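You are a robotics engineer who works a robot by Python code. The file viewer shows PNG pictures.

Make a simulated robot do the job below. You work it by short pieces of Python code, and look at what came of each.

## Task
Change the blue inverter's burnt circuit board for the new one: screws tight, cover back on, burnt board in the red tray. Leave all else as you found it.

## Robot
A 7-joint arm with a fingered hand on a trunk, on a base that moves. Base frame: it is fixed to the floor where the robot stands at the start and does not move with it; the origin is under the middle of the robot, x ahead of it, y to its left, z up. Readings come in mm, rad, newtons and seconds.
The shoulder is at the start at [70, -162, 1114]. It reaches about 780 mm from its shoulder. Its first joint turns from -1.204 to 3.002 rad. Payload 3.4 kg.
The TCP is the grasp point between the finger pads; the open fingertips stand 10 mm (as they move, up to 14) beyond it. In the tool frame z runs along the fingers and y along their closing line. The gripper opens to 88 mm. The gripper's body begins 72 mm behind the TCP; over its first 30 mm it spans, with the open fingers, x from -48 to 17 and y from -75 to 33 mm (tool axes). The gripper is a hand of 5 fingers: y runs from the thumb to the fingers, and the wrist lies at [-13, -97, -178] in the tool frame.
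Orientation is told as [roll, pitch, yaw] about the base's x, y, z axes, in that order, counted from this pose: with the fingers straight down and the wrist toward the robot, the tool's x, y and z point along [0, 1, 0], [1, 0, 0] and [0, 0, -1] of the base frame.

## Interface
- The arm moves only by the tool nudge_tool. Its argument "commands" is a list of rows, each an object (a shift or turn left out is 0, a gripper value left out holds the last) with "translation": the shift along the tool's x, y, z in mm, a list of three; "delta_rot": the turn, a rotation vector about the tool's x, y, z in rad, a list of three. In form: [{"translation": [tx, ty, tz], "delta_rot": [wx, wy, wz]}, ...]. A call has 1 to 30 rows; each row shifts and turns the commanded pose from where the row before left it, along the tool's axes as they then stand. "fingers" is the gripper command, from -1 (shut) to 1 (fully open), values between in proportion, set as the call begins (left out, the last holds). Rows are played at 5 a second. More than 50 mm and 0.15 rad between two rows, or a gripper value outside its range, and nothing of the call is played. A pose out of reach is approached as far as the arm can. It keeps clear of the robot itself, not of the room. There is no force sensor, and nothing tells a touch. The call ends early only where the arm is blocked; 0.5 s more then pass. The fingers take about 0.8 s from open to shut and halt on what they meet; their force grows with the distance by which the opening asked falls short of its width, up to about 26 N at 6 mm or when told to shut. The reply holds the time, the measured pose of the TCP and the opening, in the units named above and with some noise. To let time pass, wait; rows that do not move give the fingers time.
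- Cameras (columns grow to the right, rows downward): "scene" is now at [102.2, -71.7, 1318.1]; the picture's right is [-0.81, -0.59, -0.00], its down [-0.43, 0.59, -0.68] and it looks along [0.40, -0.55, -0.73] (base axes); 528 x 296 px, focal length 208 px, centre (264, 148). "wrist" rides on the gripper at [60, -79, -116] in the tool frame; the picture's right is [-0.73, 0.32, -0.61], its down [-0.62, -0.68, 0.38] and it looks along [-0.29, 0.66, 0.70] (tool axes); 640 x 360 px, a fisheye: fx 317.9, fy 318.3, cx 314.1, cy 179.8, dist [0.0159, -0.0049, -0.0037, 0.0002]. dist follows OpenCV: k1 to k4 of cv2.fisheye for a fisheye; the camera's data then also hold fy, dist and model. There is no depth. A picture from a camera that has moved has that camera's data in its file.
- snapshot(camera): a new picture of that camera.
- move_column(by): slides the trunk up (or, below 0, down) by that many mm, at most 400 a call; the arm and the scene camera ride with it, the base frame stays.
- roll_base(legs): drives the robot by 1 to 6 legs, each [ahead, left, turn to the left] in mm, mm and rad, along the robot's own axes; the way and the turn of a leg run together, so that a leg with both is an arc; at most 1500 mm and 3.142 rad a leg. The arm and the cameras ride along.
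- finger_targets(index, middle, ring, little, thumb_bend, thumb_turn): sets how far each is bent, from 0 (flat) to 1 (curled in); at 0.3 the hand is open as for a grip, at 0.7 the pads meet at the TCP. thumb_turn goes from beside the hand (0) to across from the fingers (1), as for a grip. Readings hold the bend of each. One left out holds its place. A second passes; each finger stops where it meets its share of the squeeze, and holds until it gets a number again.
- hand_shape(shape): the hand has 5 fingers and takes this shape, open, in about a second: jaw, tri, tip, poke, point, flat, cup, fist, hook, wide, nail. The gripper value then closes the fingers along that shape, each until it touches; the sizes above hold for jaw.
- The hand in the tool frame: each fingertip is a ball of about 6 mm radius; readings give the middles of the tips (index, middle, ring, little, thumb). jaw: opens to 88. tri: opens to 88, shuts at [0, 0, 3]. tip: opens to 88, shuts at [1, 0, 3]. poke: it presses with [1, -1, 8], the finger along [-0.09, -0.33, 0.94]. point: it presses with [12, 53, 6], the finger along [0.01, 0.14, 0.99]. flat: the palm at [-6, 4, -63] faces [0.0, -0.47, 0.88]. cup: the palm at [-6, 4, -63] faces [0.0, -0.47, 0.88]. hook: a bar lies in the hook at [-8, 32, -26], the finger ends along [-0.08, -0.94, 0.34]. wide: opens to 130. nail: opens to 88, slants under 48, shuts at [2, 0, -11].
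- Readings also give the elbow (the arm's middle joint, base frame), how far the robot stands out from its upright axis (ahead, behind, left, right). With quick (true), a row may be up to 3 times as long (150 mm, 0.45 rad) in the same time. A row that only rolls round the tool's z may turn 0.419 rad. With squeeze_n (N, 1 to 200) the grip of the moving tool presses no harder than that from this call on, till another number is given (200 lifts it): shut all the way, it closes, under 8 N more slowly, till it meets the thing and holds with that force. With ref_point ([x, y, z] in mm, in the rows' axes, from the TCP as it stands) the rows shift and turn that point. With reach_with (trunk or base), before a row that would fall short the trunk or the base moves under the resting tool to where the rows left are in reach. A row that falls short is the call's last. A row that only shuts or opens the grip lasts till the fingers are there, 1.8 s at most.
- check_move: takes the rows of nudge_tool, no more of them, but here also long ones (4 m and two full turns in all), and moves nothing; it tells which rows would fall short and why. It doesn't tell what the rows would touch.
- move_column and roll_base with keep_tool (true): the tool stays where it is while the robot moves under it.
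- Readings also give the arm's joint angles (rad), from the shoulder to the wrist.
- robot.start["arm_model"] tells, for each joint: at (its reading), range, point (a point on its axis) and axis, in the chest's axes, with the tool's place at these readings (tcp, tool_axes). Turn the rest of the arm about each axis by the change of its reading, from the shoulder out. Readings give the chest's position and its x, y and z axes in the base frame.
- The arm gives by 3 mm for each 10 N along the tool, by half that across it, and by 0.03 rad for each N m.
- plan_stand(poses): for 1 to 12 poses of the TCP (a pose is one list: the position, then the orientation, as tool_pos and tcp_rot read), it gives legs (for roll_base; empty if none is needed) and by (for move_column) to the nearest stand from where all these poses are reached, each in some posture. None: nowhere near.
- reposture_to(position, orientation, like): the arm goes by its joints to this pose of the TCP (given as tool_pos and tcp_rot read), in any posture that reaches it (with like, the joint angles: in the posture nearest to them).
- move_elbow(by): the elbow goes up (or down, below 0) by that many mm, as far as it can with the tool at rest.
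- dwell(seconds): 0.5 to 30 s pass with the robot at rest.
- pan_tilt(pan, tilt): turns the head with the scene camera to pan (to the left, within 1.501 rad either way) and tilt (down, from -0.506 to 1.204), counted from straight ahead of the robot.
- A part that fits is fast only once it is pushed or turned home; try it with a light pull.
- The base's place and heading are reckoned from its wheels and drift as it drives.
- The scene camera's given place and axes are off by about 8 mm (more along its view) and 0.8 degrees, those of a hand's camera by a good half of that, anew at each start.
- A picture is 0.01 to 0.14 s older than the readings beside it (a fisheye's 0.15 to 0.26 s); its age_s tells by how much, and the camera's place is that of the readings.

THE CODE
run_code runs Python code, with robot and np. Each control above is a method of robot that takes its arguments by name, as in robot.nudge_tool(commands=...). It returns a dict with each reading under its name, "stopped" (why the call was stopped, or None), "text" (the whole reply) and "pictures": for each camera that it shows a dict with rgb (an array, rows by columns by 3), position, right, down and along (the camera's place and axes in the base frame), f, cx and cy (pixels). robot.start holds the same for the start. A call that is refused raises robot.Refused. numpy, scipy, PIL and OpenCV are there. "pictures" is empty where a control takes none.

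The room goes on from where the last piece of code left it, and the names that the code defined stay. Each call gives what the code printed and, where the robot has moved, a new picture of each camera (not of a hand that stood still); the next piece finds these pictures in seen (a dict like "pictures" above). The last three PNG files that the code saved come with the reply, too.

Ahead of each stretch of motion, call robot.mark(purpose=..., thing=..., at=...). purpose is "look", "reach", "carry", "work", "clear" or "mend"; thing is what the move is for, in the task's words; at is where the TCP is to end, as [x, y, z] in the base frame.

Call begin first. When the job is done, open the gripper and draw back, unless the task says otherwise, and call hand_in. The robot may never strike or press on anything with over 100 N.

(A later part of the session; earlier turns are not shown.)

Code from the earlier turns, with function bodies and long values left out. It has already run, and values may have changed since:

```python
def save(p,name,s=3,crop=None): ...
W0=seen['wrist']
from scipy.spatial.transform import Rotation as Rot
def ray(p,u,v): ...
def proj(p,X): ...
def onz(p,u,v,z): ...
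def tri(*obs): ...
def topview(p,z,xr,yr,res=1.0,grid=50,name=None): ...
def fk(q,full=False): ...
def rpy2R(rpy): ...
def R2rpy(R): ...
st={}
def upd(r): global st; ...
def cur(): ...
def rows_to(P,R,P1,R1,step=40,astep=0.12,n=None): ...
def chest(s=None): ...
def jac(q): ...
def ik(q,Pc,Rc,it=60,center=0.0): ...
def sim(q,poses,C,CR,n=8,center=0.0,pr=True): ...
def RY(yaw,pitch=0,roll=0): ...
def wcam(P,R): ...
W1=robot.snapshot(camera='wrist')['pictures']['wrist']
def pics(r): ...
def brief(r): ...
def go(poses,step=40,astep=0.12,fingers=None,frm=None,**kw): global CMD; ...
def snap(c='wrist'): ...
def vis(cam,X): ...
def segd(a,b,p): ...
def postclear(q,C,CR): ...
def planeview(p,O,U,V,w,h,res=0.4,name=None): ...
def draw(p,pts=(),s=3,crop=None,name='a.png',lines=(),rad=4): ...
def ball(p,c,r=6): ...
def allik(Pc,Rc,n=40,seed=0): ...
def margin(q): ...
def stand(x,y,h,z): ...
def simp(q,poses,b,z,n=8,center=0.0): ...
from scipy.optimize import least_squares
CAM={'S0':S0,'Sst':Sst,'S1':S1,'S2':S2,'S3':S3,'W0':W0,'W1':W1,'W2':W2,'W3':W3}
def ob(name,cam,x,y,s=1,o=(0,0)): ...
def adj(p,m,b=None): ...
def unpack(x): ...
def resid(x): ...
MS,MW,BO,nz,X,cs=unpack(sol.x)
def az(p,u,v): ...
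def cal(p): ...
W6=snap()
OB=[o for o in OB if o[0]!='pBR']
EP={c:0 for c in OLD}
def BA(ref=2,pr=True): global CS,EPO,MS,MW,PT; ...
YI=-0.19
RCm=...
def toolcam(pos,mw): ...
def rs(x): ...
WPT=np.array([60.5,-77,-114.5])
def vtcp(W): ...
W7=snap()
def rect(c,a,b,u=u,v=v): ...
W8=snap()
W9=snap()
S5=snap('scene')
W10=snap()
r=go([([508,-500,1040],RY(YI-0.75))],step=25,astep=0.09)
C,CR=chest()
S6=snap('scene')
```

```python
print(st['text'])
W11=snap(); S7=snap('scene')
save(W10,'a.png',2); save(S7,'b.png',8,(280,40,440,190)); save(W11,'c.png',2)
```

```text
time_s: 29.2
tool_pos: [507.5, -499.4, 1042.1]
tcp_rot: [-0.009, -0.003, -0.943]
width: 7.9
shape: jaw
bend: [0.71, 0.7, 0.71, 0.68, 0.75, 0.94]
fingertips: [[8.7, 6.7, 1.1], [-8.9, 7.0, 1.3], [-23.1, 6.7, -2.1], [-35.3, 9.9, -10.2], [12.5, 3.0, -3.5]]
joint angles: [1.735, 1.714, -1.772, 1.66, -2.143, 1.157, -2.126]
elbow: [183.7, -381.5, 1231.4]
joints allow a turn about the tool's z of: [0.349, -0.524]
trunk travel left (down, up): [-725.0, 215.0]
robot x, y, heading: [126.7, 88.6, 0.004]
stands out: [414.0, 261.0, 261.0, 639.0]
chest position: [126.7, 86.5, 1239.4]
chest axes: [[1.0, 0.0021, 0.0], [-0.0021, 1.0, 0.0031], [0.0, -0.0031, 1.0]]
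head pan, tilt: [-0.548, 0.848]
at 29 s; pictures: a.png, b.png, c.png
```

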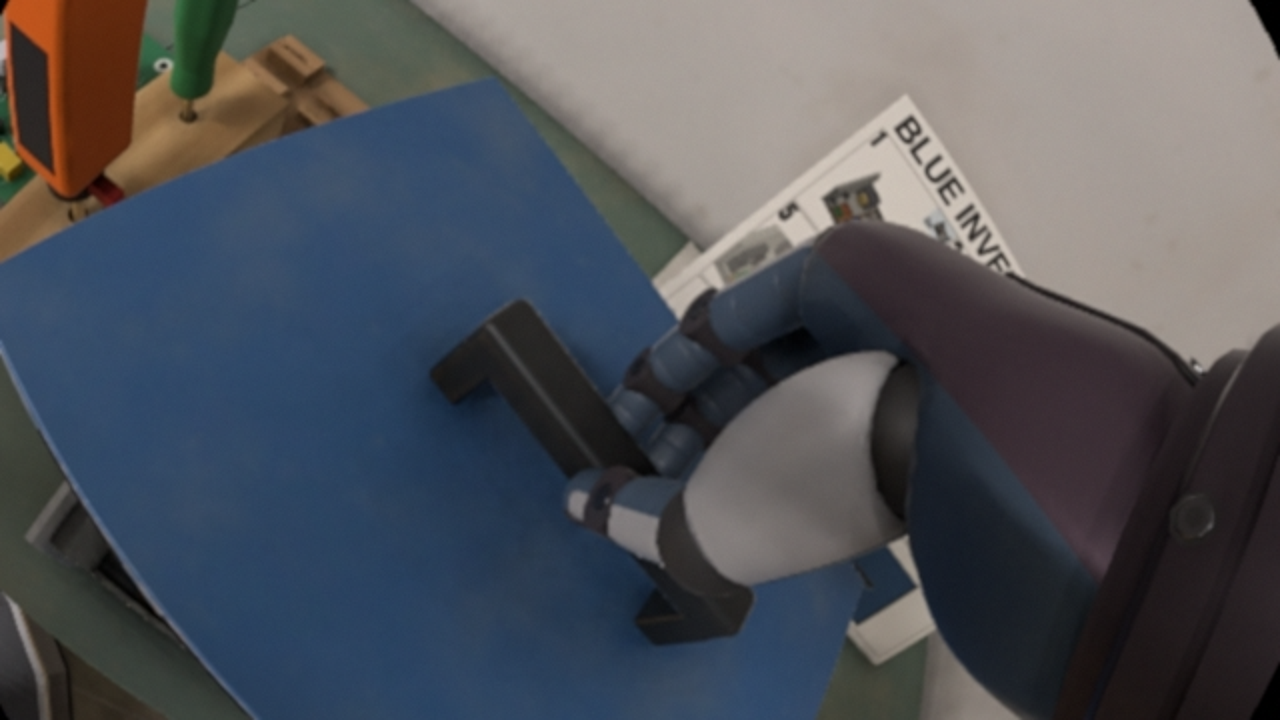

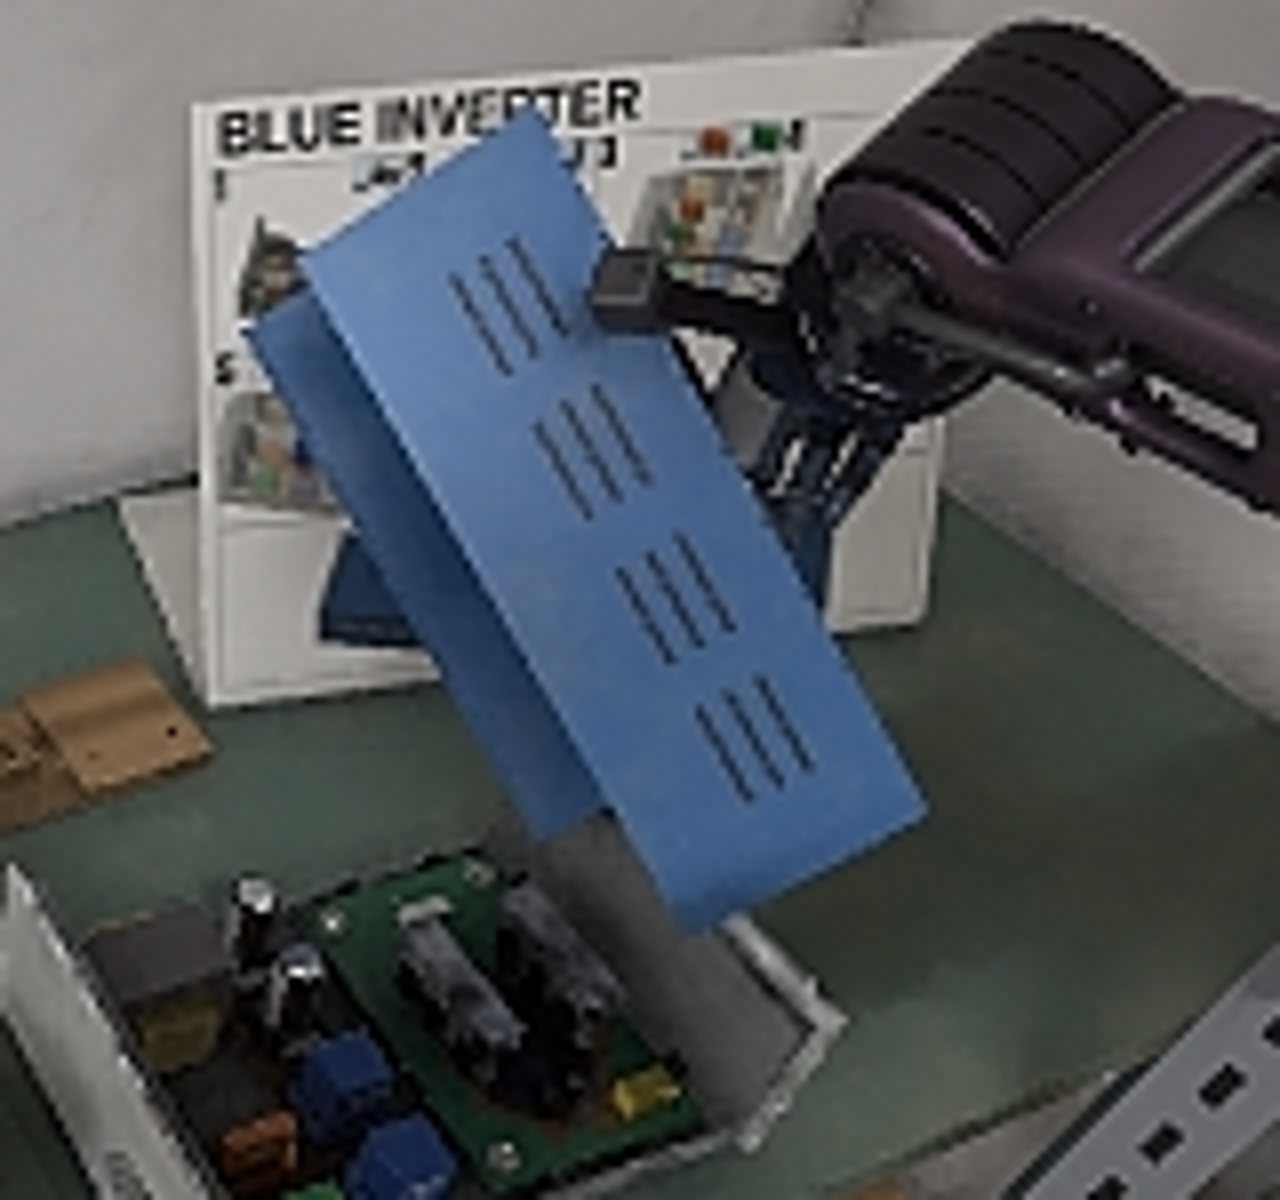

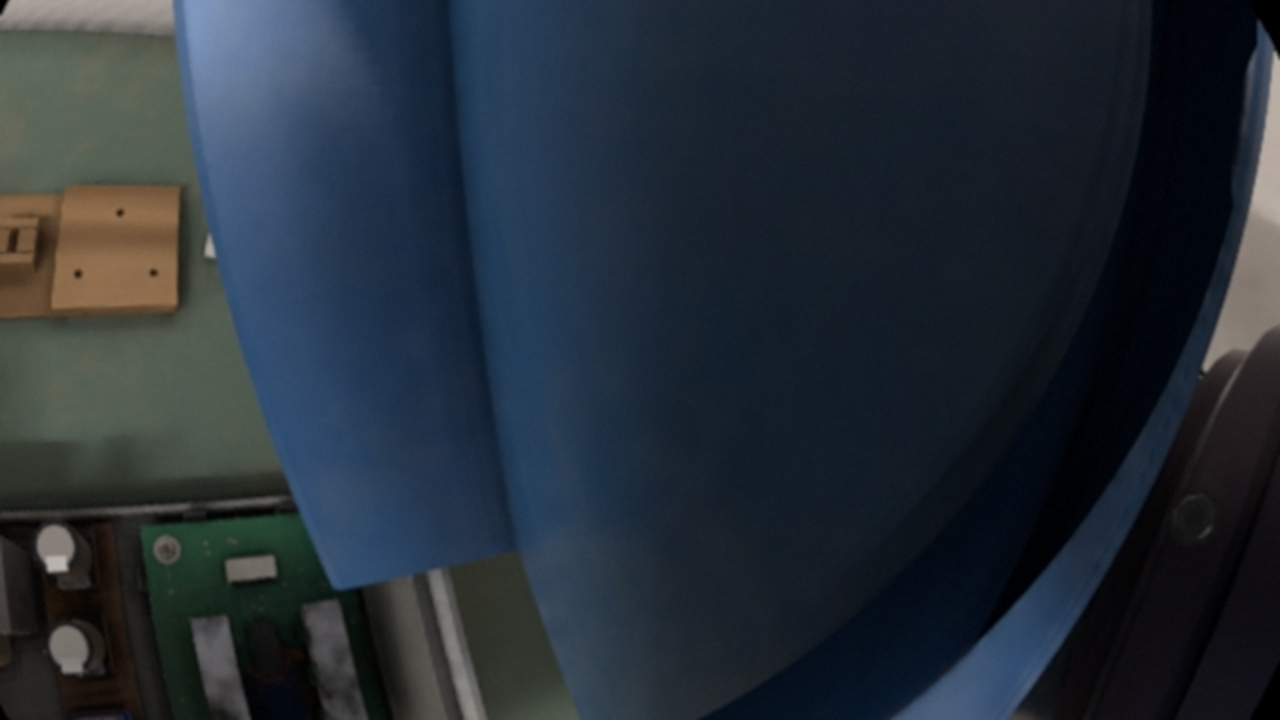

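```python
def tcam(W,wpt=None):
    P,R=W['tcp']; Rc=R@RCm; q=dict(W); q['position']=P+R@np.array([60,-79,-116.]); q['right'],q['down'],q['along']=Rc.T; return q
W0['tcp']=(np.array([417.0,-31.0,960.3]),rpy2R([0.003,0.002,0.002])); W1['tcp']=(np.array([464.6,58.3,1159.6]),rpy2R([0.003,0.002,0.004]))
RAW=dict(CAM)
CAM.update(W7=W7,W11=W11); RAW.update(W7=W7,W11=W11); EP.update(W7=2,W11=2)
for n,x,y in [('hTLb',247.5,165.3),('hTLf',233.5,184.5),('rh1',328.5,124.7),('shBL',345,138.5)]: OB.append((n,'W7',x,y))
for n,x,y in [('rh1',153,272),('rh2',78,273),('rh3',120,212)]: ob(n,'W11',x,y,2)
for c in CAM:
    if c[0]=='W': CAM[c]=tcam(RAW[c])
BA(pr=['hTLb','hTLf','hTRb','hTRf','rh1','rh2','rh3','cvBL','cvFL','pBL','pFL','hFL','hBL','hBR','hole_o','or+','bench','seam','shBL','blkFRb'])
for c in CAM:
    if c[0]=='W':
        P,R=RAW[c]['tcp']; print(c,R.T@(CS[c]['position']-P), R.T@(RAW[c]['position']-P))
```

```text
MS [ 6.779  9.036  4.505 -0.002  0.003  0.008] MW [-0.313 -1.455  1.971  0.001 -0.    -0.004] epochs [[-1.3104626885428081, -0.4277554355175477, -0.0005155245510737977], [-1.0535698384230388, 0.8840745863972946, -0.0023212910566334957], [1.969392209836914e-15, 5.201679138244985e-15, -7.703935074918808e-20]]
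bench [414.6 -16.2 795.2] [('W0', 0.9), ('W2', 0.6), ('S2', 0.9), ('S0', 1.0), ('S1', 0.5)]
blkFRb [ 500.8 -174.8  804.2] [('W4', 0.4), ('W5', 0.9), ('W6', 0.5)]
cvBL [ 602.5 -262.   897.7] [('W4', 0.6), ('W5', 0.1), ('W6', 0.5)]
cvFL [ 419.9 -226.2  894.6] [('W4', 0.4), ('W5', 0.5), ('W6', 0.7)]
hBL [721.6  -1.4 815.8] [('S3', 0.3), ('W0', 0.2), ('W1', 0.4), ('W2', 0.3)]
hBR [710.7 -81.1 814.5] [('S3', 0.2), ('W1', 0.2), ('W2', 0.0), ('W5', 0.1)]
hFL [587.9  18.7 815.5] [('S3', 0.3), ('W0', 0.3), ('W1', 0.1), ('W2', 0.1), ('W4', 0.2)]
hTLb [ 501.8 -322.7  931.4] [('W4', 0.5), ('W5', 0.3), ('W6', 0.1), ('W7', 0.3)]
hTLf [ 490.2 -320.1  931.2] [('W4', 1.0), ('W5', 0.3), ('W6', 1.4), ('W7', 0.4)]
hTRb [ 483.4 -417.   931.5] [('W4', 0.3), ('W5', 0.3)]
hTRf [ 470.6 -412.9  930.2] [('W4', 0.3), ('W5', 0.2)]
hole_o [ 555.4 -146.3  871.3] [('W4', 0.2), ('W5', 0.1), ('W6', 0.1)]
or+ [ 556.9 -147.  1027.5] [('S3', 0.6), ('W2', 0.2), ('S2', 1.1), ('W5', 0.0)]
pBL [ 604.  -254.8  906.2] [('W4', 0.0), ('W5', 0.4), ('W6', 0.2)]
pFL [ 419.7 -218.   900.2] [('W4', 0.1), ('W5', 0.1)]
rh1 [ 701.6 -429.3  813.4] [('S3', 0.3), ('W2', 0.8), ('W3', 0.2), ('W4', 0.1), ('W5', 0.1), ('W6', 0.5), ('W7', 0.3), ('W11', 0.1)]
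rh2 [ 708.6 -384.1  813.3] [('W4', 0.2), ('W5', 0.0), ('W6', 0.1), ('W2', 0.5), ('W11', 0.1)]
rh3 [ 744.8 -412.6  813.2] [('W4', 0.3), ('W5', 0.2), ('W6', 0.4), ('W2', 0.2), ('W3', 0.2), ('W11', 0.3)]
seam [529.3 -31.5 802.2] [('W1', 1.2), ('W2', 0.3), ('S2', 1.8)]
shBL [ 713.8 -465.   802.7] [('S3', 0.2), ('W1', 1.7), ('W2', 0.5), ('W3', 0.1), ('S2', 0.2), ('Sst', 0.3), ('W4', 0.2), ('W5', 0.3), ('W6', 0.5), ('W7', 0.6)]
W0 [  59.428  -77.861 -114.541] [  57.593  -78.211 -112.372]
W1 [  60.628  -77.603 -115.09 ] [  60.654  -77.19  -115.064]
W2 [  60.581  -77.351 -115.336] [  59.636  -78.249 -117.019]
W3 [  58.637  -76.778 -114.41 ] [  59.964  -78.79  -114.559]
W4 [  60.998  -79.672 -115.713] [  61.426  -77.034 -114.764]
W5 [  60.792  -76.016 -113.832] [  61.37   -76.563 -114.963]
W6 [  60.1    -78.953 -118.883] [  59.133  -76.595 -114.672]
W7 [  60.321  -76.076 -115.727] [  59.02   -78.534 -114.918]
W11 [  60.439  -77.386 -114.733] [  60.553  -77.89  -116.484]
at 29 s; pictures: none, as the robot has not moved
```

```python
def wc(W): return adj(tcam(W),MW)
def sc(S): return adj(S,MS)
# cover frame: origin = middle of top plate, a=depth(back +), b=left +, c=up
def cv_pt(k,L,Wd,H):
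    a=Wd/2*(1 if 'B' in k else -1); b=L/2*(1 if 'L' in k else -1); c=0 if 't' in k else -H
    return np.array([a,b,c])
def e2(x,y,s,o=(0,0)): return np.array([x/s+o[0]-.5,y/s+o[1]-.5])
obsA=[(sc(S7),k,e2(x,y,8,(280,40))) for k,x,y in [('FLt',533,101),('FLb',300,256),('FRb',692,940),('FRt',930,808),('BLb',243,328),('BRb',540,840)]]+[(wc(W11),k,e2(x,y,2)) for k,x,y in [('BRb',335,589),('BRt',517,550)]]
obsB=[(sc(S5),k,e2(x,y,6,(250,80))) for k,x,y in [('BLt',195,271),('BLb',165,401),('FLt',443,537),('FLb',382,675),('FRt',862,404)]]+[(wc(W10),k,e2(x,y,2)) for k,x,y in [('BLt',494,78)]]
def rs(x):
    out=[]
    for o,y in ((obsA,x[:6]),(obsB,x[6:12])):
        R=Rot.from_rotvec(y[3:]).as_matrix()
        out+= [proj(c,y[:3]+R@cv_pt(k,*x[12:]))-uv for c,k,uv in o]
    return np.concatenate(out+[(x[12:]-[258,186,83])/[3,2,10]])
s=least_squares(rs,np.r_[520,-470,1030,1.0,0,-0.6,488,-367,1010,0,0,-0.19,258,186,83]); print(rs(s.x).round(1)); x=s.x
CL,CW,CH=x[12:]; print('dims',x[12:])
for y in (x[:6],x[6:12]):
    R=Rot.from_rotvec(y[3:]).as_matrix(); print('pos',y[:3],'euler zyx',Rot.from_matrix(R).as_euler('ZYX',degrees=True))
    for k in ['FLt','FLb','FRt','FRb','BLt','BLb','BRt','BRb']: print(k,(y[:3]+R@cv_pt(k,CL,CW,CH)).round())
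CVp=x[:3]; CVR=Rot.from_rotvec(x[3:6]).as_matrix()
P,R=cur()
print('tips in cover frame',[ (CVR.T@(P+R@np.array(t)-CVp)).round(1) for t in st['fingertips']]); print('tool axes in cover frame',CVR.T@R)
```

```text
[ 0.8 -0.6 -0.6 -0.5  0.3  0.2  1.5 -0.1 -1.8  3.4 -1.7  3.  -1.7 -2.9  2.4  1.8  6.3 -7.   4.6 -8.5 -0.  -3.4 -1.4 -7.2 -1.1  1.5 -6.3  1.7  1.8  5.4  0.4]
dims [263.284 196.867  87.233]
pos [ 537.997 -481.812 1050.718] euler zyx [-39.005  40.915  53.827]
FLt [ 583. -418. 1195.]
FLb [ 601. -342. 1157.]
FRt [ 377. -452. 1035.]
FRb [ 395. -376.  996.]
BLt [ 699. -512. 1067.]
BLb [ 717. -436. 1028.]
BRt [ 493. -545.  906.]
BRb [ 511. -469.  867.]
pos [ 510.323 -398.952  978.088] euler zyx [-9.115 -1.242 10.917]
FLt [ 433. -256. 1001.]
FLb [ 438. -240.  915.]
FRt [ 393. -511.  951.]
FRb [ 398. -495.  865.]
BLt [ 627. -287. 1005.]
BLb [ 632. -271.  920.]
BRt [ 588. -542.  955.]
BRb [ 592. -526.  870.]
tips in cover frame [array([  3.5, -23.5,  15.3]), array([  0.3, -35.9,  27.4]), array([ -5.1, -43.8,  38.4]), array([-10.5, -46.3,  52.2]), array([ -1.5, -19.3,  12.5])]
tool axes in cover frame [[ 0.202  0.728  0.655]
 [ 0.702  0.359 -0.615]
 [-0.683  0.584 -0.438]]
at 29 s; pictures: none, as the robot has not moved
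```

```python
def fitcv(obs,x0,dims=(258,186,83),fd=False):
    def rs(y):
        R=Rot.from_rotvec(y[3:6]).as_matrix(); d=y[6:] if fd else dims
        return np.concatenate([proj(c,y[:3]+R@cv_pt(k,*d))-uv for c,k,uv in obs]+([(y[6:]-dims)/[2,2,10]] if fd else []))
    s=least_squares(rs,np.r_[x0,dims] if fd else x0); y=s.x; R=Rot.from_rotvec(y[3:6]).as_matrix()
    print('res',rs(y).round(1)); print('pos',y[:3],'ZYX',Rot.from_matrix(R).as_euler('ZYX',degrees=True),y[6:])
    d=y[6:] if fd else dims
    print({k:(y[:3]+R@cv_pt(k,*d)).round().tolist() for k in ['FLt','FLb','FRt','FRb','BLt','BLb','BRt','BRb']})
    return y[:3],R,d
def cvlines(p,R,d):
    f=lambda k:p+R@cv_pt(k,*d)
    L=[[f(k) for k in ['FLb','FLt','BLt','BLb','BRb','BRt','FRt','FRb','FLb']],[f('FLt'),f('FRt')],[f('BLt'),f('BRt')]]
    L.append([p+R@np.array(a) for a in [(0,44,0),(0,44,30),(0,-44,30),(0,-44,0)]])
    return L
A=fitcv(obsA[:6],x[:6],fd=True); B=fitcv(obsB[:5],[488,-367,1010,0,0,-0.19],fd=True)
draw(sc(S7),[],7,(280,40,440,190),'a.png',cvlines(*A)); draw(wc(W11),[],2,None,'b.png',cvlines(*A)); draw(sc(S5),[],6,(250,80,430,230),'c.png',cvlines(*B));
```

```text
res [ 0.2  0.  -0.2 -0.   0.  -0.4 -0.   0.3 -0.1  0.1  0.1 -0.1  0.  -0.  -0.1]
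pos [ 531.852 -470.913 1063.001] ZYX [-40.062  37.49   52.73 ] [258.022 185.991  81.737]
{'FLt': [573.0, -404.0, 1201.0], 'FLb': [592.0, -335.0, 1162.0], 'FRt': [377.0, -443.0, 1038.0], 'FRb': [396.0, -374.0, 999.0], 'BLt': [686.0, -499.0, 1088.0], 'BLb': [705.0, -430.0, 1049.0], 'BRt': [490.0, -538.0, 925.0], 'BRb': [509.0, -469.0, 886.0]}
res [ 0.  -0.1 -0.1  0.2  0.1  0.2 -0.1 -0.3  0.   0.  -0.   0.  -0.1]
pos [ 487.412 -354.91  1009.47 ] ZYX [-4.801  4.256 11.295] [257.961 186.068  82.245]
{'FLt': [407.0, -221.0, 1042.0], 'FLb': [403.0, -205.0, 961.0], 'FRt': [383.0, -473.0, 991.0], 'FRb': [378.0, -456.0, 911.0], 'BLt': [592.0, -237.0, 1028.0], 'BLb': [588.0, -220.0, 947.0], 'BRt': [567.0, -489.0, 977.0], 'BRb': [563.0, -472.0, 897.0]}
at 29 s; pictures: a.png, b.png, c.png
```

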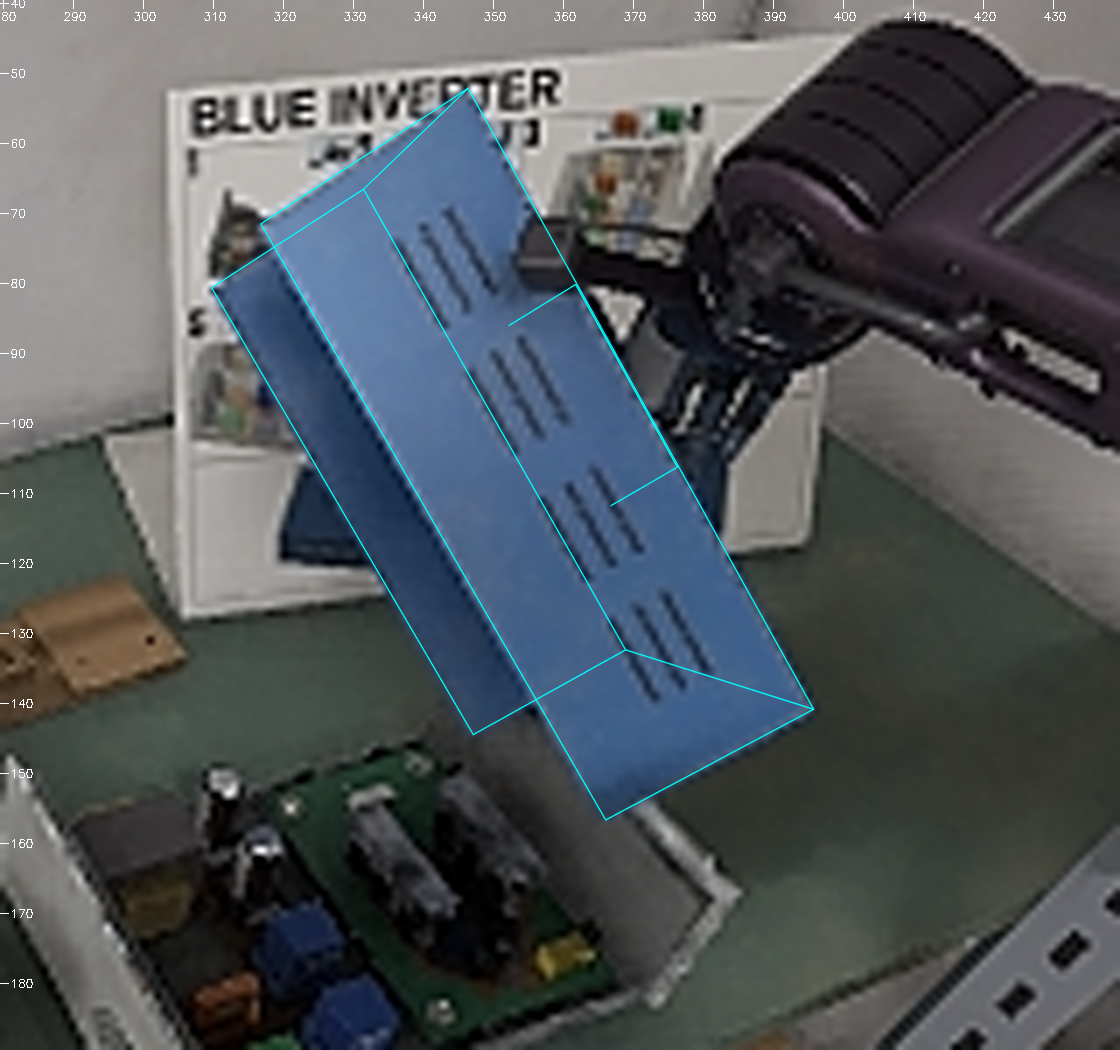

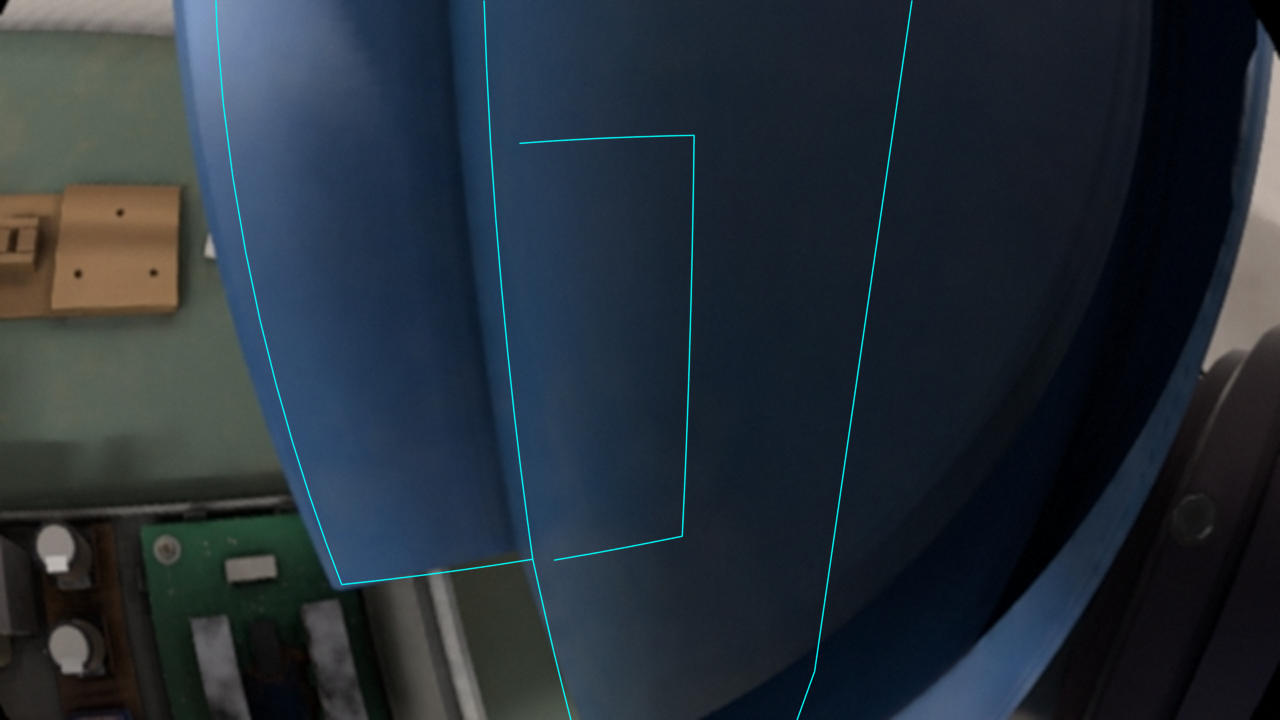

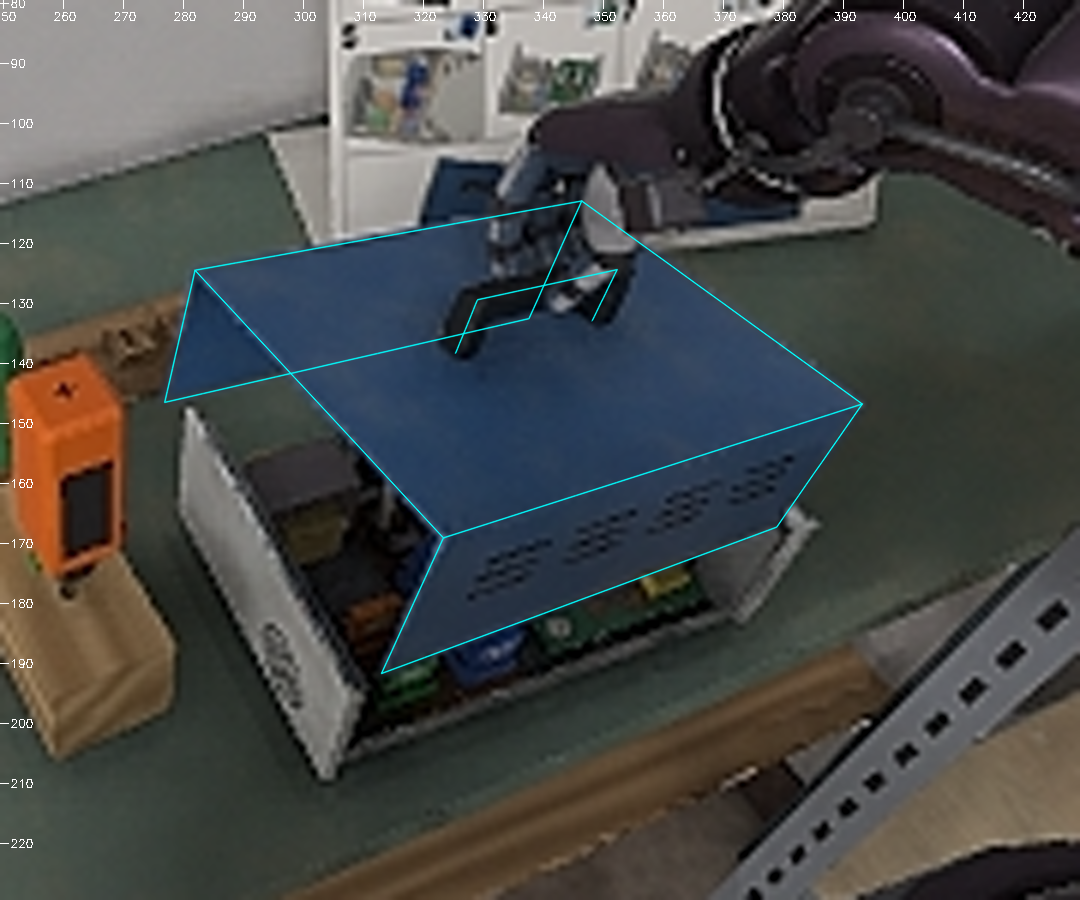

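```python
CVp,CVR,CD=A
P,R=cur()
print('tips in cover frame',[ (CVR.T@(P+R@np.array(t)-CVp)).round(1).tolist() for t in st['fingertips']]); print('tool axes in cover frame (cols)\n',CVR.T@R)
A2=fitcv(obsA,np.r_[A[0],Rot.from_matrix(A[1]).as_rotvec()],dims=(258,186,82))
print('tips',[ (A2[1].T@(P+R@np.array(t)-A2[0])).round(1).tolist() for t in st['fingertips']])
W12=snap(); print(np.abs(W12['rgb'].astype(int)-W11['rgb']).mean(), W12['position'],W11['position'],W12['age_s'])
for W in (W10,W11): 
    P_,R_=W['tcp']; print(R_.T@(W['position']-P_))
draw(wc(W10),[],2,None,'a.png',cvlines(*B));
```

```text
tips in cover frame [[20.0, -28.5, 16.9], [16.9, -40.8, 29.0], [11.8, -48.7, 40.2], [6.9, -51.0, 54.2], [15.1, -24.1, 14.4]]
tool axes in cover frame (cols)
 [[ 0.197  0.768  0.609]
 [ 0.699  0.326 -0.637]
 [-0.688  0.551 -0.473]]
res [ 0.3  0.5  0.4  0.2  1.  -0.8  0.2 -0.5 -1.7  1.7 -1.1  0.9 -1.3 -2.2  1.6  1.9]
pos [ 535.249 -472.893 1058.093] ZYX [-37.629  39.064  53.875] []
{'FLt': [576.0, -409.0, 1198.0], 'FLb': [593.0, -338.0, 1160.0], 'FRt': [380.0, -449.0, 1036.0], 'FRb': [396.0, -378.0, 998.0], 'BLt': [691.0, -497.0, 1080.0], 'BLb': [707.0, -426.0, 1043.0], 'BRt': [494.0, -537.0, 919.0], 'BRb': [510.0, -466.0, 881.0]}
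tips [[13.2, -27.7, 18.7], [9.6, -40.2, 30.7], [4.0, -48.1, 41.6], [-1.4, -50.5, 55.4], [8.4, -23.4, 16.1]]
1.7945963541666667 [ 511.4 -399.9 1157.8] [ 511.4 -399.9 1157.8] 0.202
[  58.847  -78.085 -116.407]
[  60.553  -77.89  -116.484]
at 29 s; pictures: a.png
```

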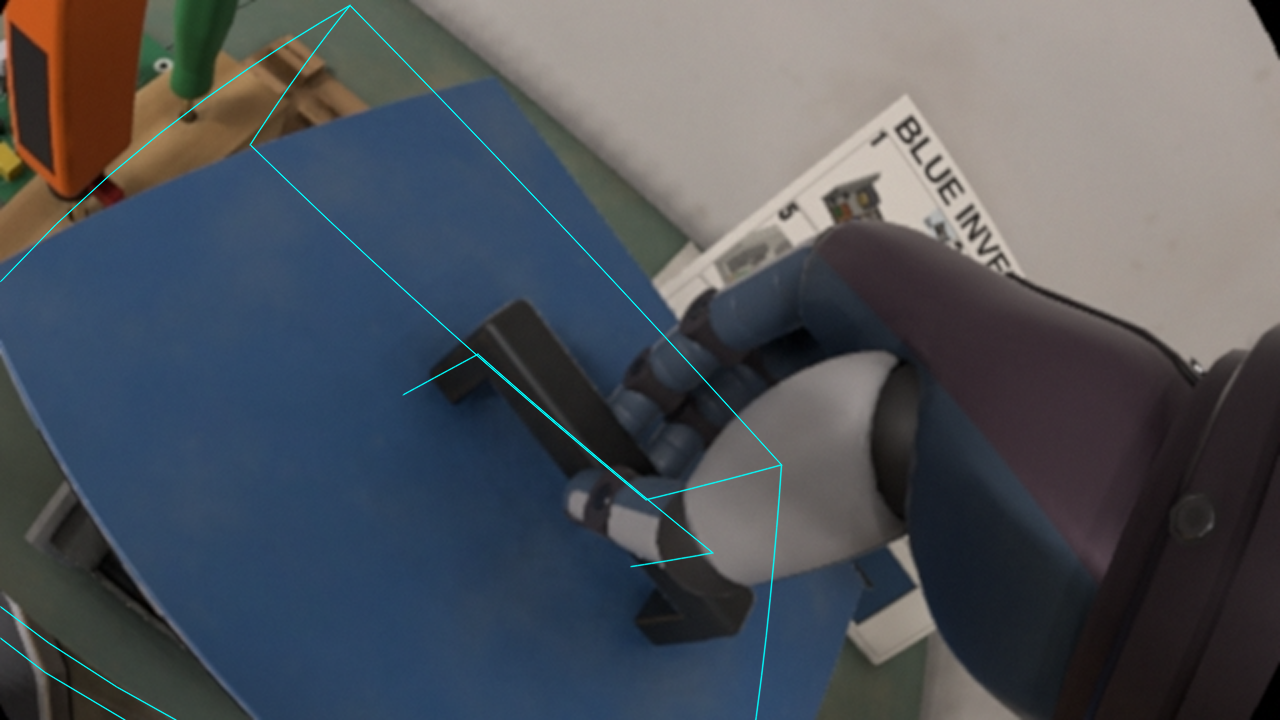

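```python
robot.mark(purpose="mend", thing="tilted inverter cover", at=[508,-462,1046])
r=go([([508,-462,1046],RY(YI-0.75),5)]); print(r['fingertips'])
S8=snap('scene'); W13=snap()
draw(sc(S8),[],7,(270,40,440,210),'a.png',cvlines(A[0]+[0,38,4],A[1],A[2]));
```

```text
stop None t 31.3 pos [507.8, -463.0, 1047.7] rot [-0.002, -0.002, -0.942] w 4.9 q [1.719, 1.726, -1.744, 1.81, -2.182, 1.239, -2.007] elb [178.7, -379.4, 1232.0]
[[3.9, 3.9, -0.2], [-9.7, 2.2, -1.4], [-22.9, 3.1, -1.5], [-35.8, 8.1, -9.7], [10.9, 7.9, -3.0]]
at 31 s; pictures: scene, wrist, a.png
```

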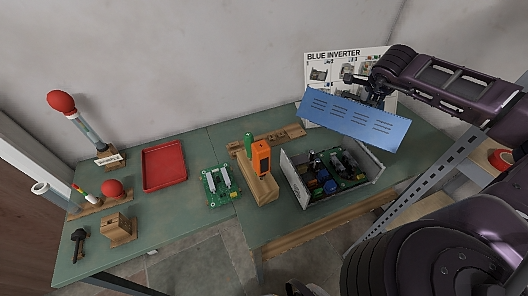

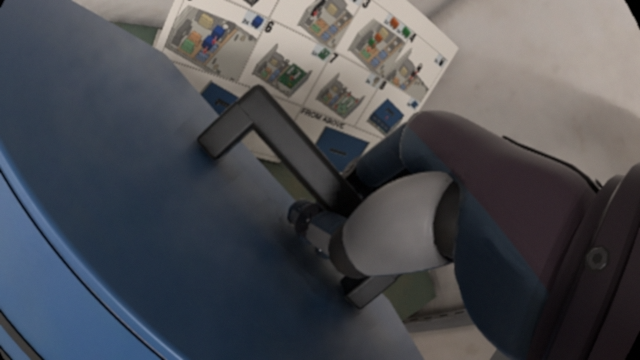

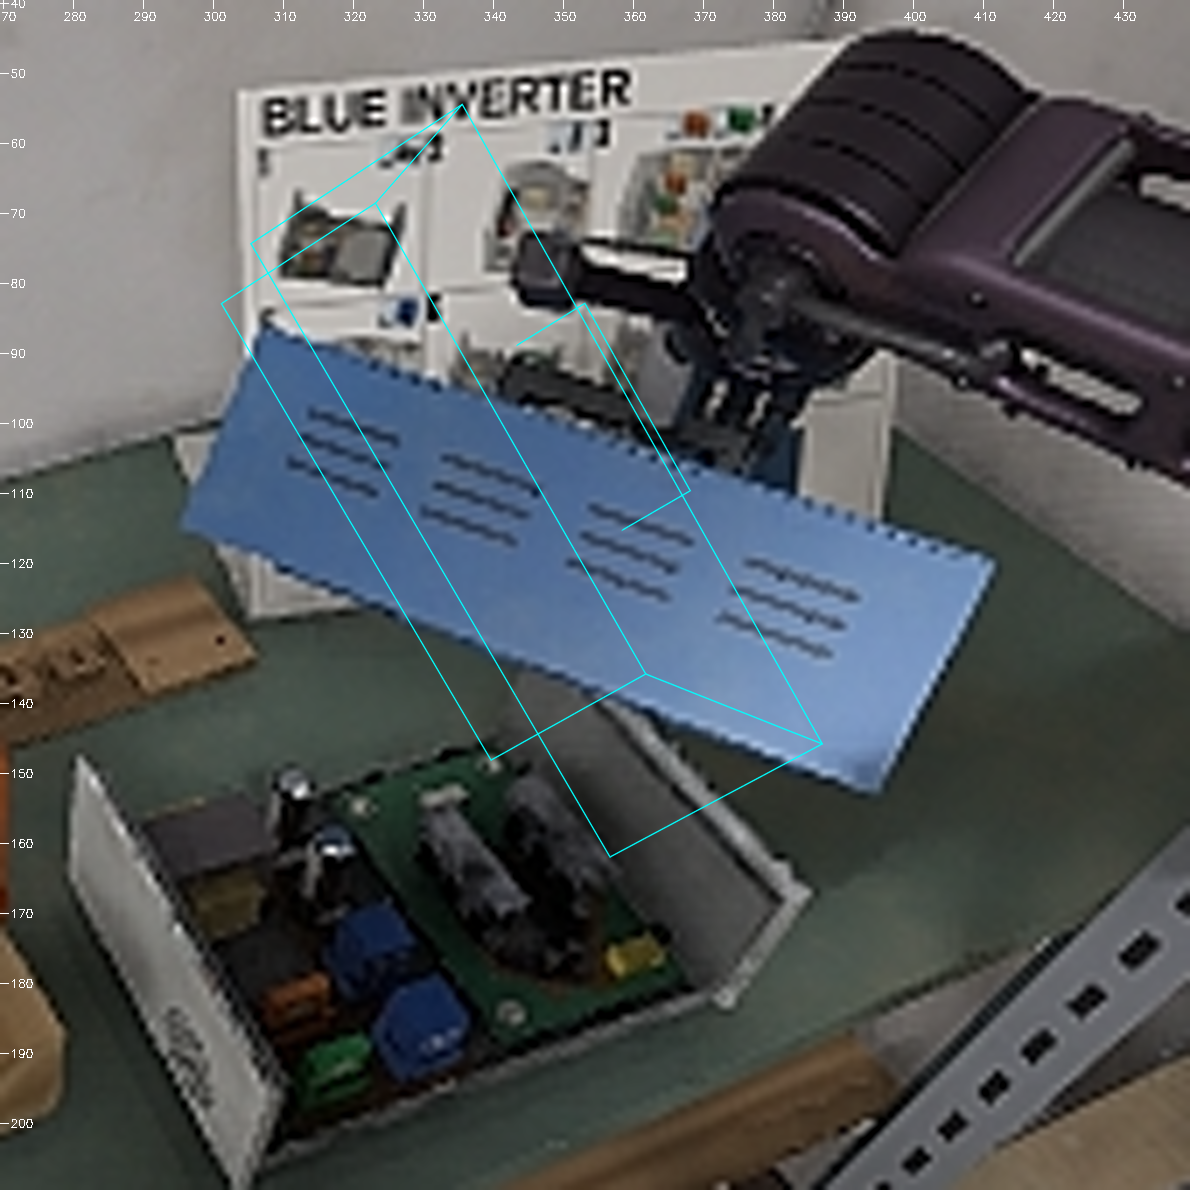

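```python
S8=snap('scene'); W13=snap()
obsC=[(sc(S8),k,e2(x,y,7,(270,40))) for k,x,y in [('FLt',262,325),('FLb',180,527),('FRb',878,793),('FRt',995,562)]]+[(wc(W13),'BLt',np.array([152,46.]))]
Cc=fitcv(obsC,np.r_[510,-450,1025,Rot.from_euler('ZYX',[-50,30,10],degrees=True).as_rotvec()],dims=(258,186,82))
P,R=cur()
print('tips',[ (Cc[1].T@(P+R@np.array(t)-Cc[0])).round(1).tolist() for t in st['fingertips']]); print(Cc[1].T@R, 'up',Cc[1][:,2])
draw(sc(S8),[],7,(270,40,440,210),'a.png',cvlines(*Cc)); draw(wc(W13),[],2.5,None,'b.png',cvlines(*Cc));
```

```text
res [-0.  -0.1  0.   0.1 -0.  -0.1  0.1  0.1  0.   0. ]
pos [ 521.509 -438.056 1055.725] ZYX [-60.494  42.14    2.234] []
{'FLt': [601.0, -317.0, 1122.0], 'FLb': [577.0, -268.0, 1061.0], 'FRt': [374.0, -439.0, 1114.0], 'FRb': [349.0, -389.0, 1054.0], 'BLt': [669.0, -438.0, 997.0], 'BLb': [645.0, -388.0, 936.0], 'BRt': [442.0, -559.0, 990.0], 'BRb': [417.0, -509.0, 929.0]}
tips [[18.9, -19.6, 7.3], [18.0, -33.3, 8.6], [19.6, -46.2, 10.9], [18.9, -58.0, 21.7], [19.4, -12.1, 11.2]]
[[-0.083  0.735  0.673]
 [ 0.99   0.14  -0.031]
 [-0.116  0.663 -0.739]] up [ 0.296 -0.603  0.741]
at 31 s; pictures: a.png, b.png
```

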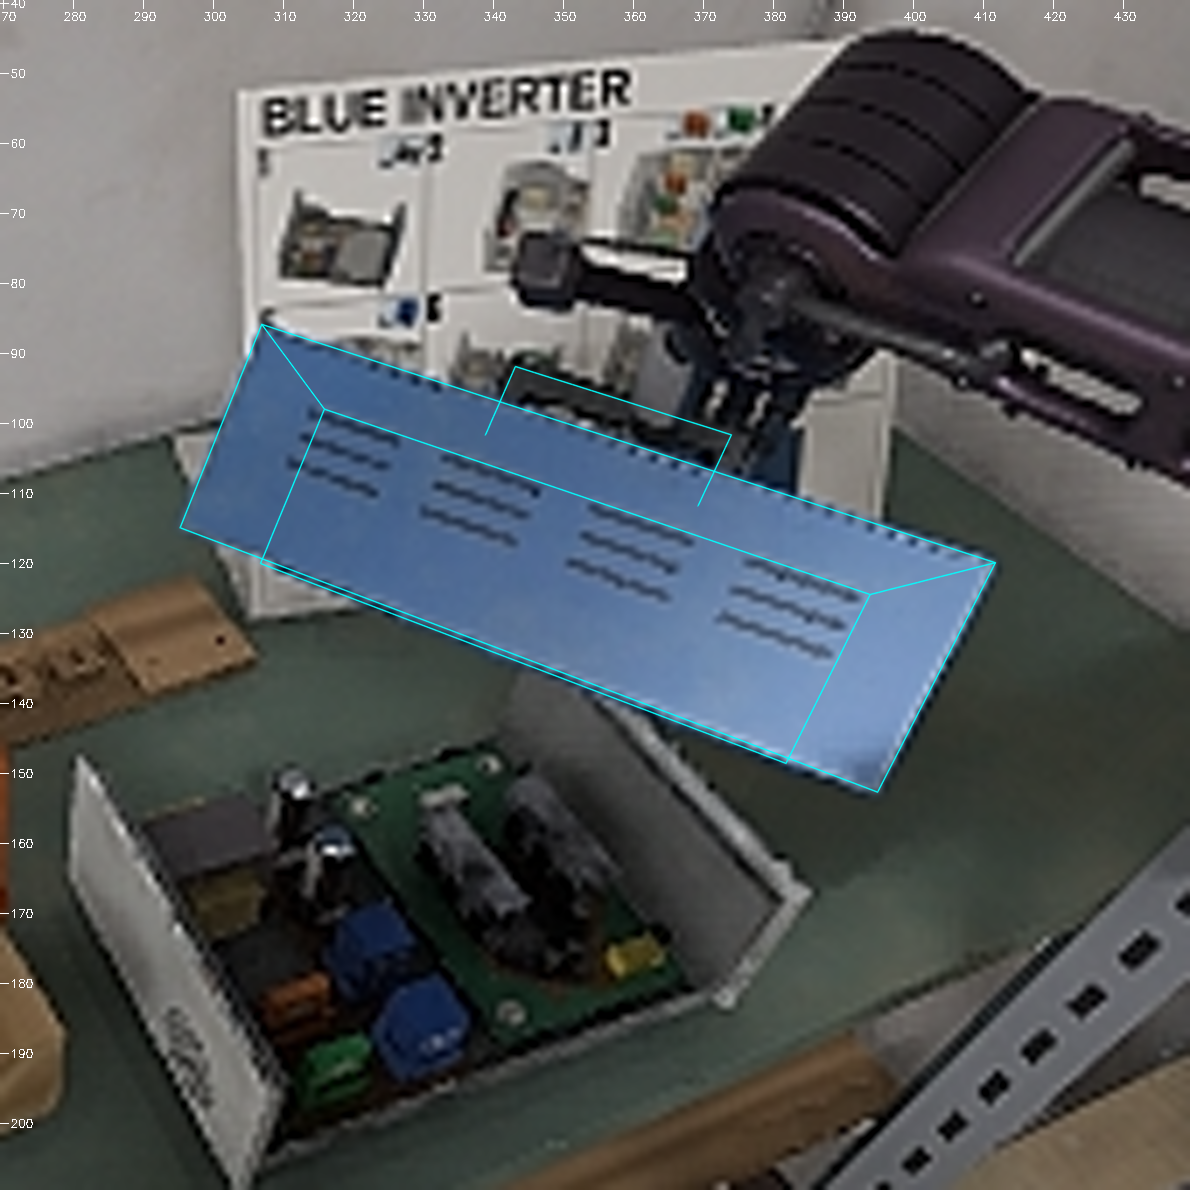

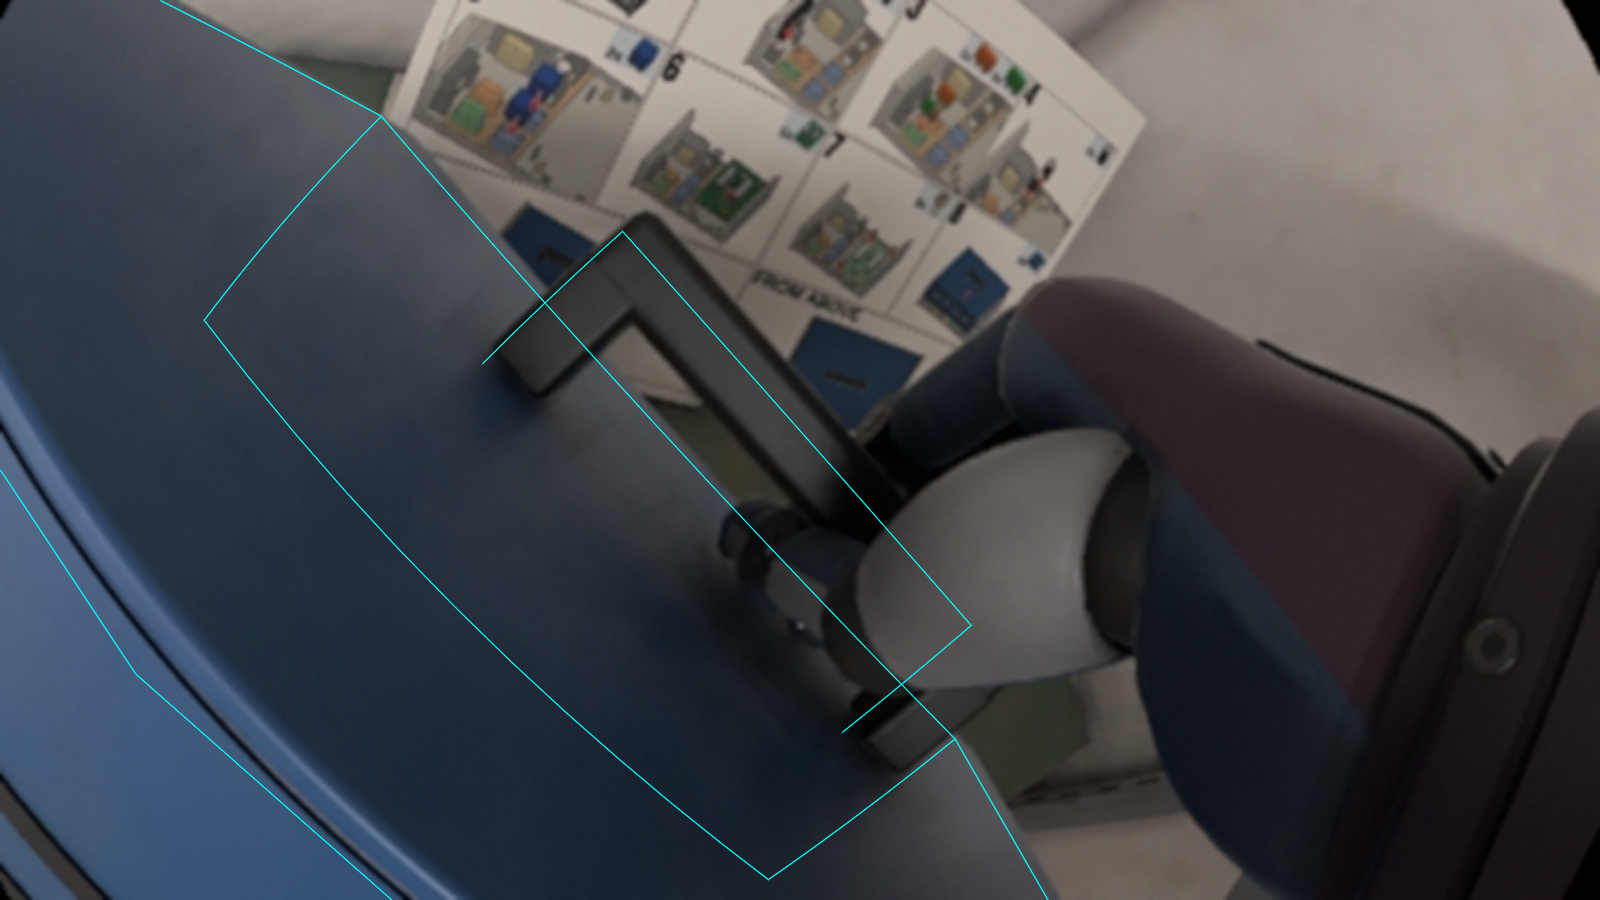

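```python
P,R=cur()
REL=(Cc[1].T@(P-Cc[0]),Cc[1].T@R)
def tool_for(p,ypr,rel=None):
    rel=rel or REL
    Rc=Rot.from_euler('ZYX',ypr,degrees=True).as_matrix()
    return np.array(p,float)+Rc@rel[0],Rc@rel[1]
way=[tool_for([510,-510,1040],[-75,15,0]),tool_for([462,-636,1025],[-100,8,0]),tool_for([462,-636,895],[-100,8,0]),tool_for([462,-636,882],[-100,8,0])]
for p_,R_ in way: print(p_.round(),R2rpy(R_).round(2))
C,CR=chest()
simp(np.array(st['joint angles']),[(str(i),)+w for i,w in enumerate(way)],(126.7,87,0.004),C[2])
def chk(poses):
    P,R=cur(); rows=[]
    for w in poses: rows+=rows_to(P,R,w[0],w[1],60,0.25); P,R=np.array(w[0],float),w[1]
    print(robot.check_move(commands=rows)['text'])
chk(way)
```

```text
[ 491. -533. 1041.] [-0.1  -0.47 -1.15]
[ 435. -649. 1028.] [-0.12 -0.59 -1.58]
[ 435. -649.  898.] [-0.12 -0.59 -1.58]
[ 435. -649.  885.] [-0.12 -0.59 -1.58]
   0 q [ 1.62  1.73 -1.91  1.84 -2.83  1.28 -1.5 ] elb [ 176. -382. 1230.] err 0.0 0.0 post 134
   1 q [ 1.56  1.58 -2.01  1.34 -2.78  1.31 -1.31] elb [ 222. -382. 1228.] err 0.0 0.0 post 107
   2 q [ 1.18  1.26 -2.21  0.98 -2.62  1.06 -0.86] elb [ 300. -360. 1180.] err 0.0 0.0 post 109
   3 q [ 1.13  1.22 -2.21  0.92 -2.59  1.03 -0.83] elb [ 307. -354. 1170.] err 0.0 0.0 post 141
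every row is in reach
fingertips at the last pose, as now bent (base frame): [[439.0, -651.0, 885.0], [427.0, -648.0, 886.0], [413.0, -647.0, 889.0], [401.0, -646.0, 900.0], [447.0, -653.0, 889.0]]
at 31 s; pictures: scene, wrist
```

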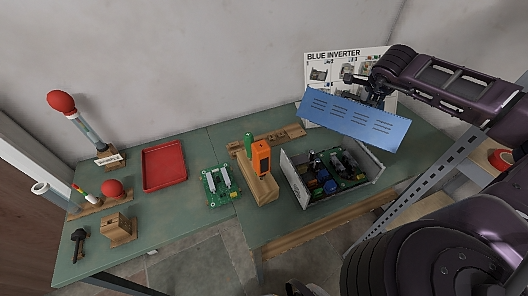

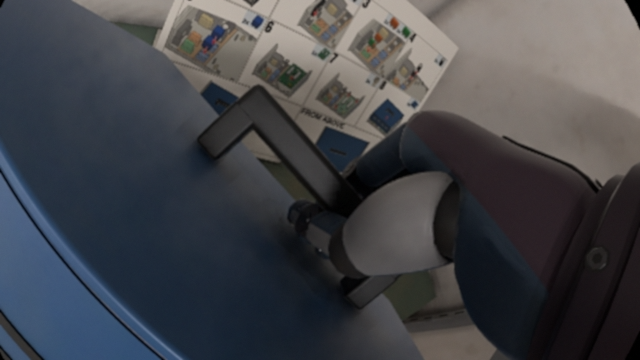

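```python
robot.mark(purpose="carry", thing="inverter cover", at=way[3][0].round().tolist())
r=go([way[0]],step=12,astep=0.05); print(r['fingertips'])
C,CR=chest(); print('post',postclear(np.array(st['joint angles']),C,CR))
def cvnow():
    P,R=cur(); Rc=R@REL[1].T; return P-Rc@REL[0],Rc,(258,186,82)
S9=snap('scene'); W14=snap()
draw(sc(S9),[],6,(270,40,460,210),'a.png',cvlines(*cvnow())); 
```

```text
stop None t 34.0 pos [490.6, -532.2, 1042.1] rot [-0.105, -0.469, -1.147] w 4.7 q [1.587, 1.733, -1.857, 1.862, -2.822, 1.295, -1.517] elb [176.2, -381.6, 1229.5]
[[3.0, 2.7, -0.1], [-8.7, 0.9, -1.9], [-22.9, 3.1, -1.5], [-35.8, 8.1, -9.7], [11.7, 6.9, -3.2]]
post 136.91984106025205
at 34 s; pictures: scene, wrist, a.png
```

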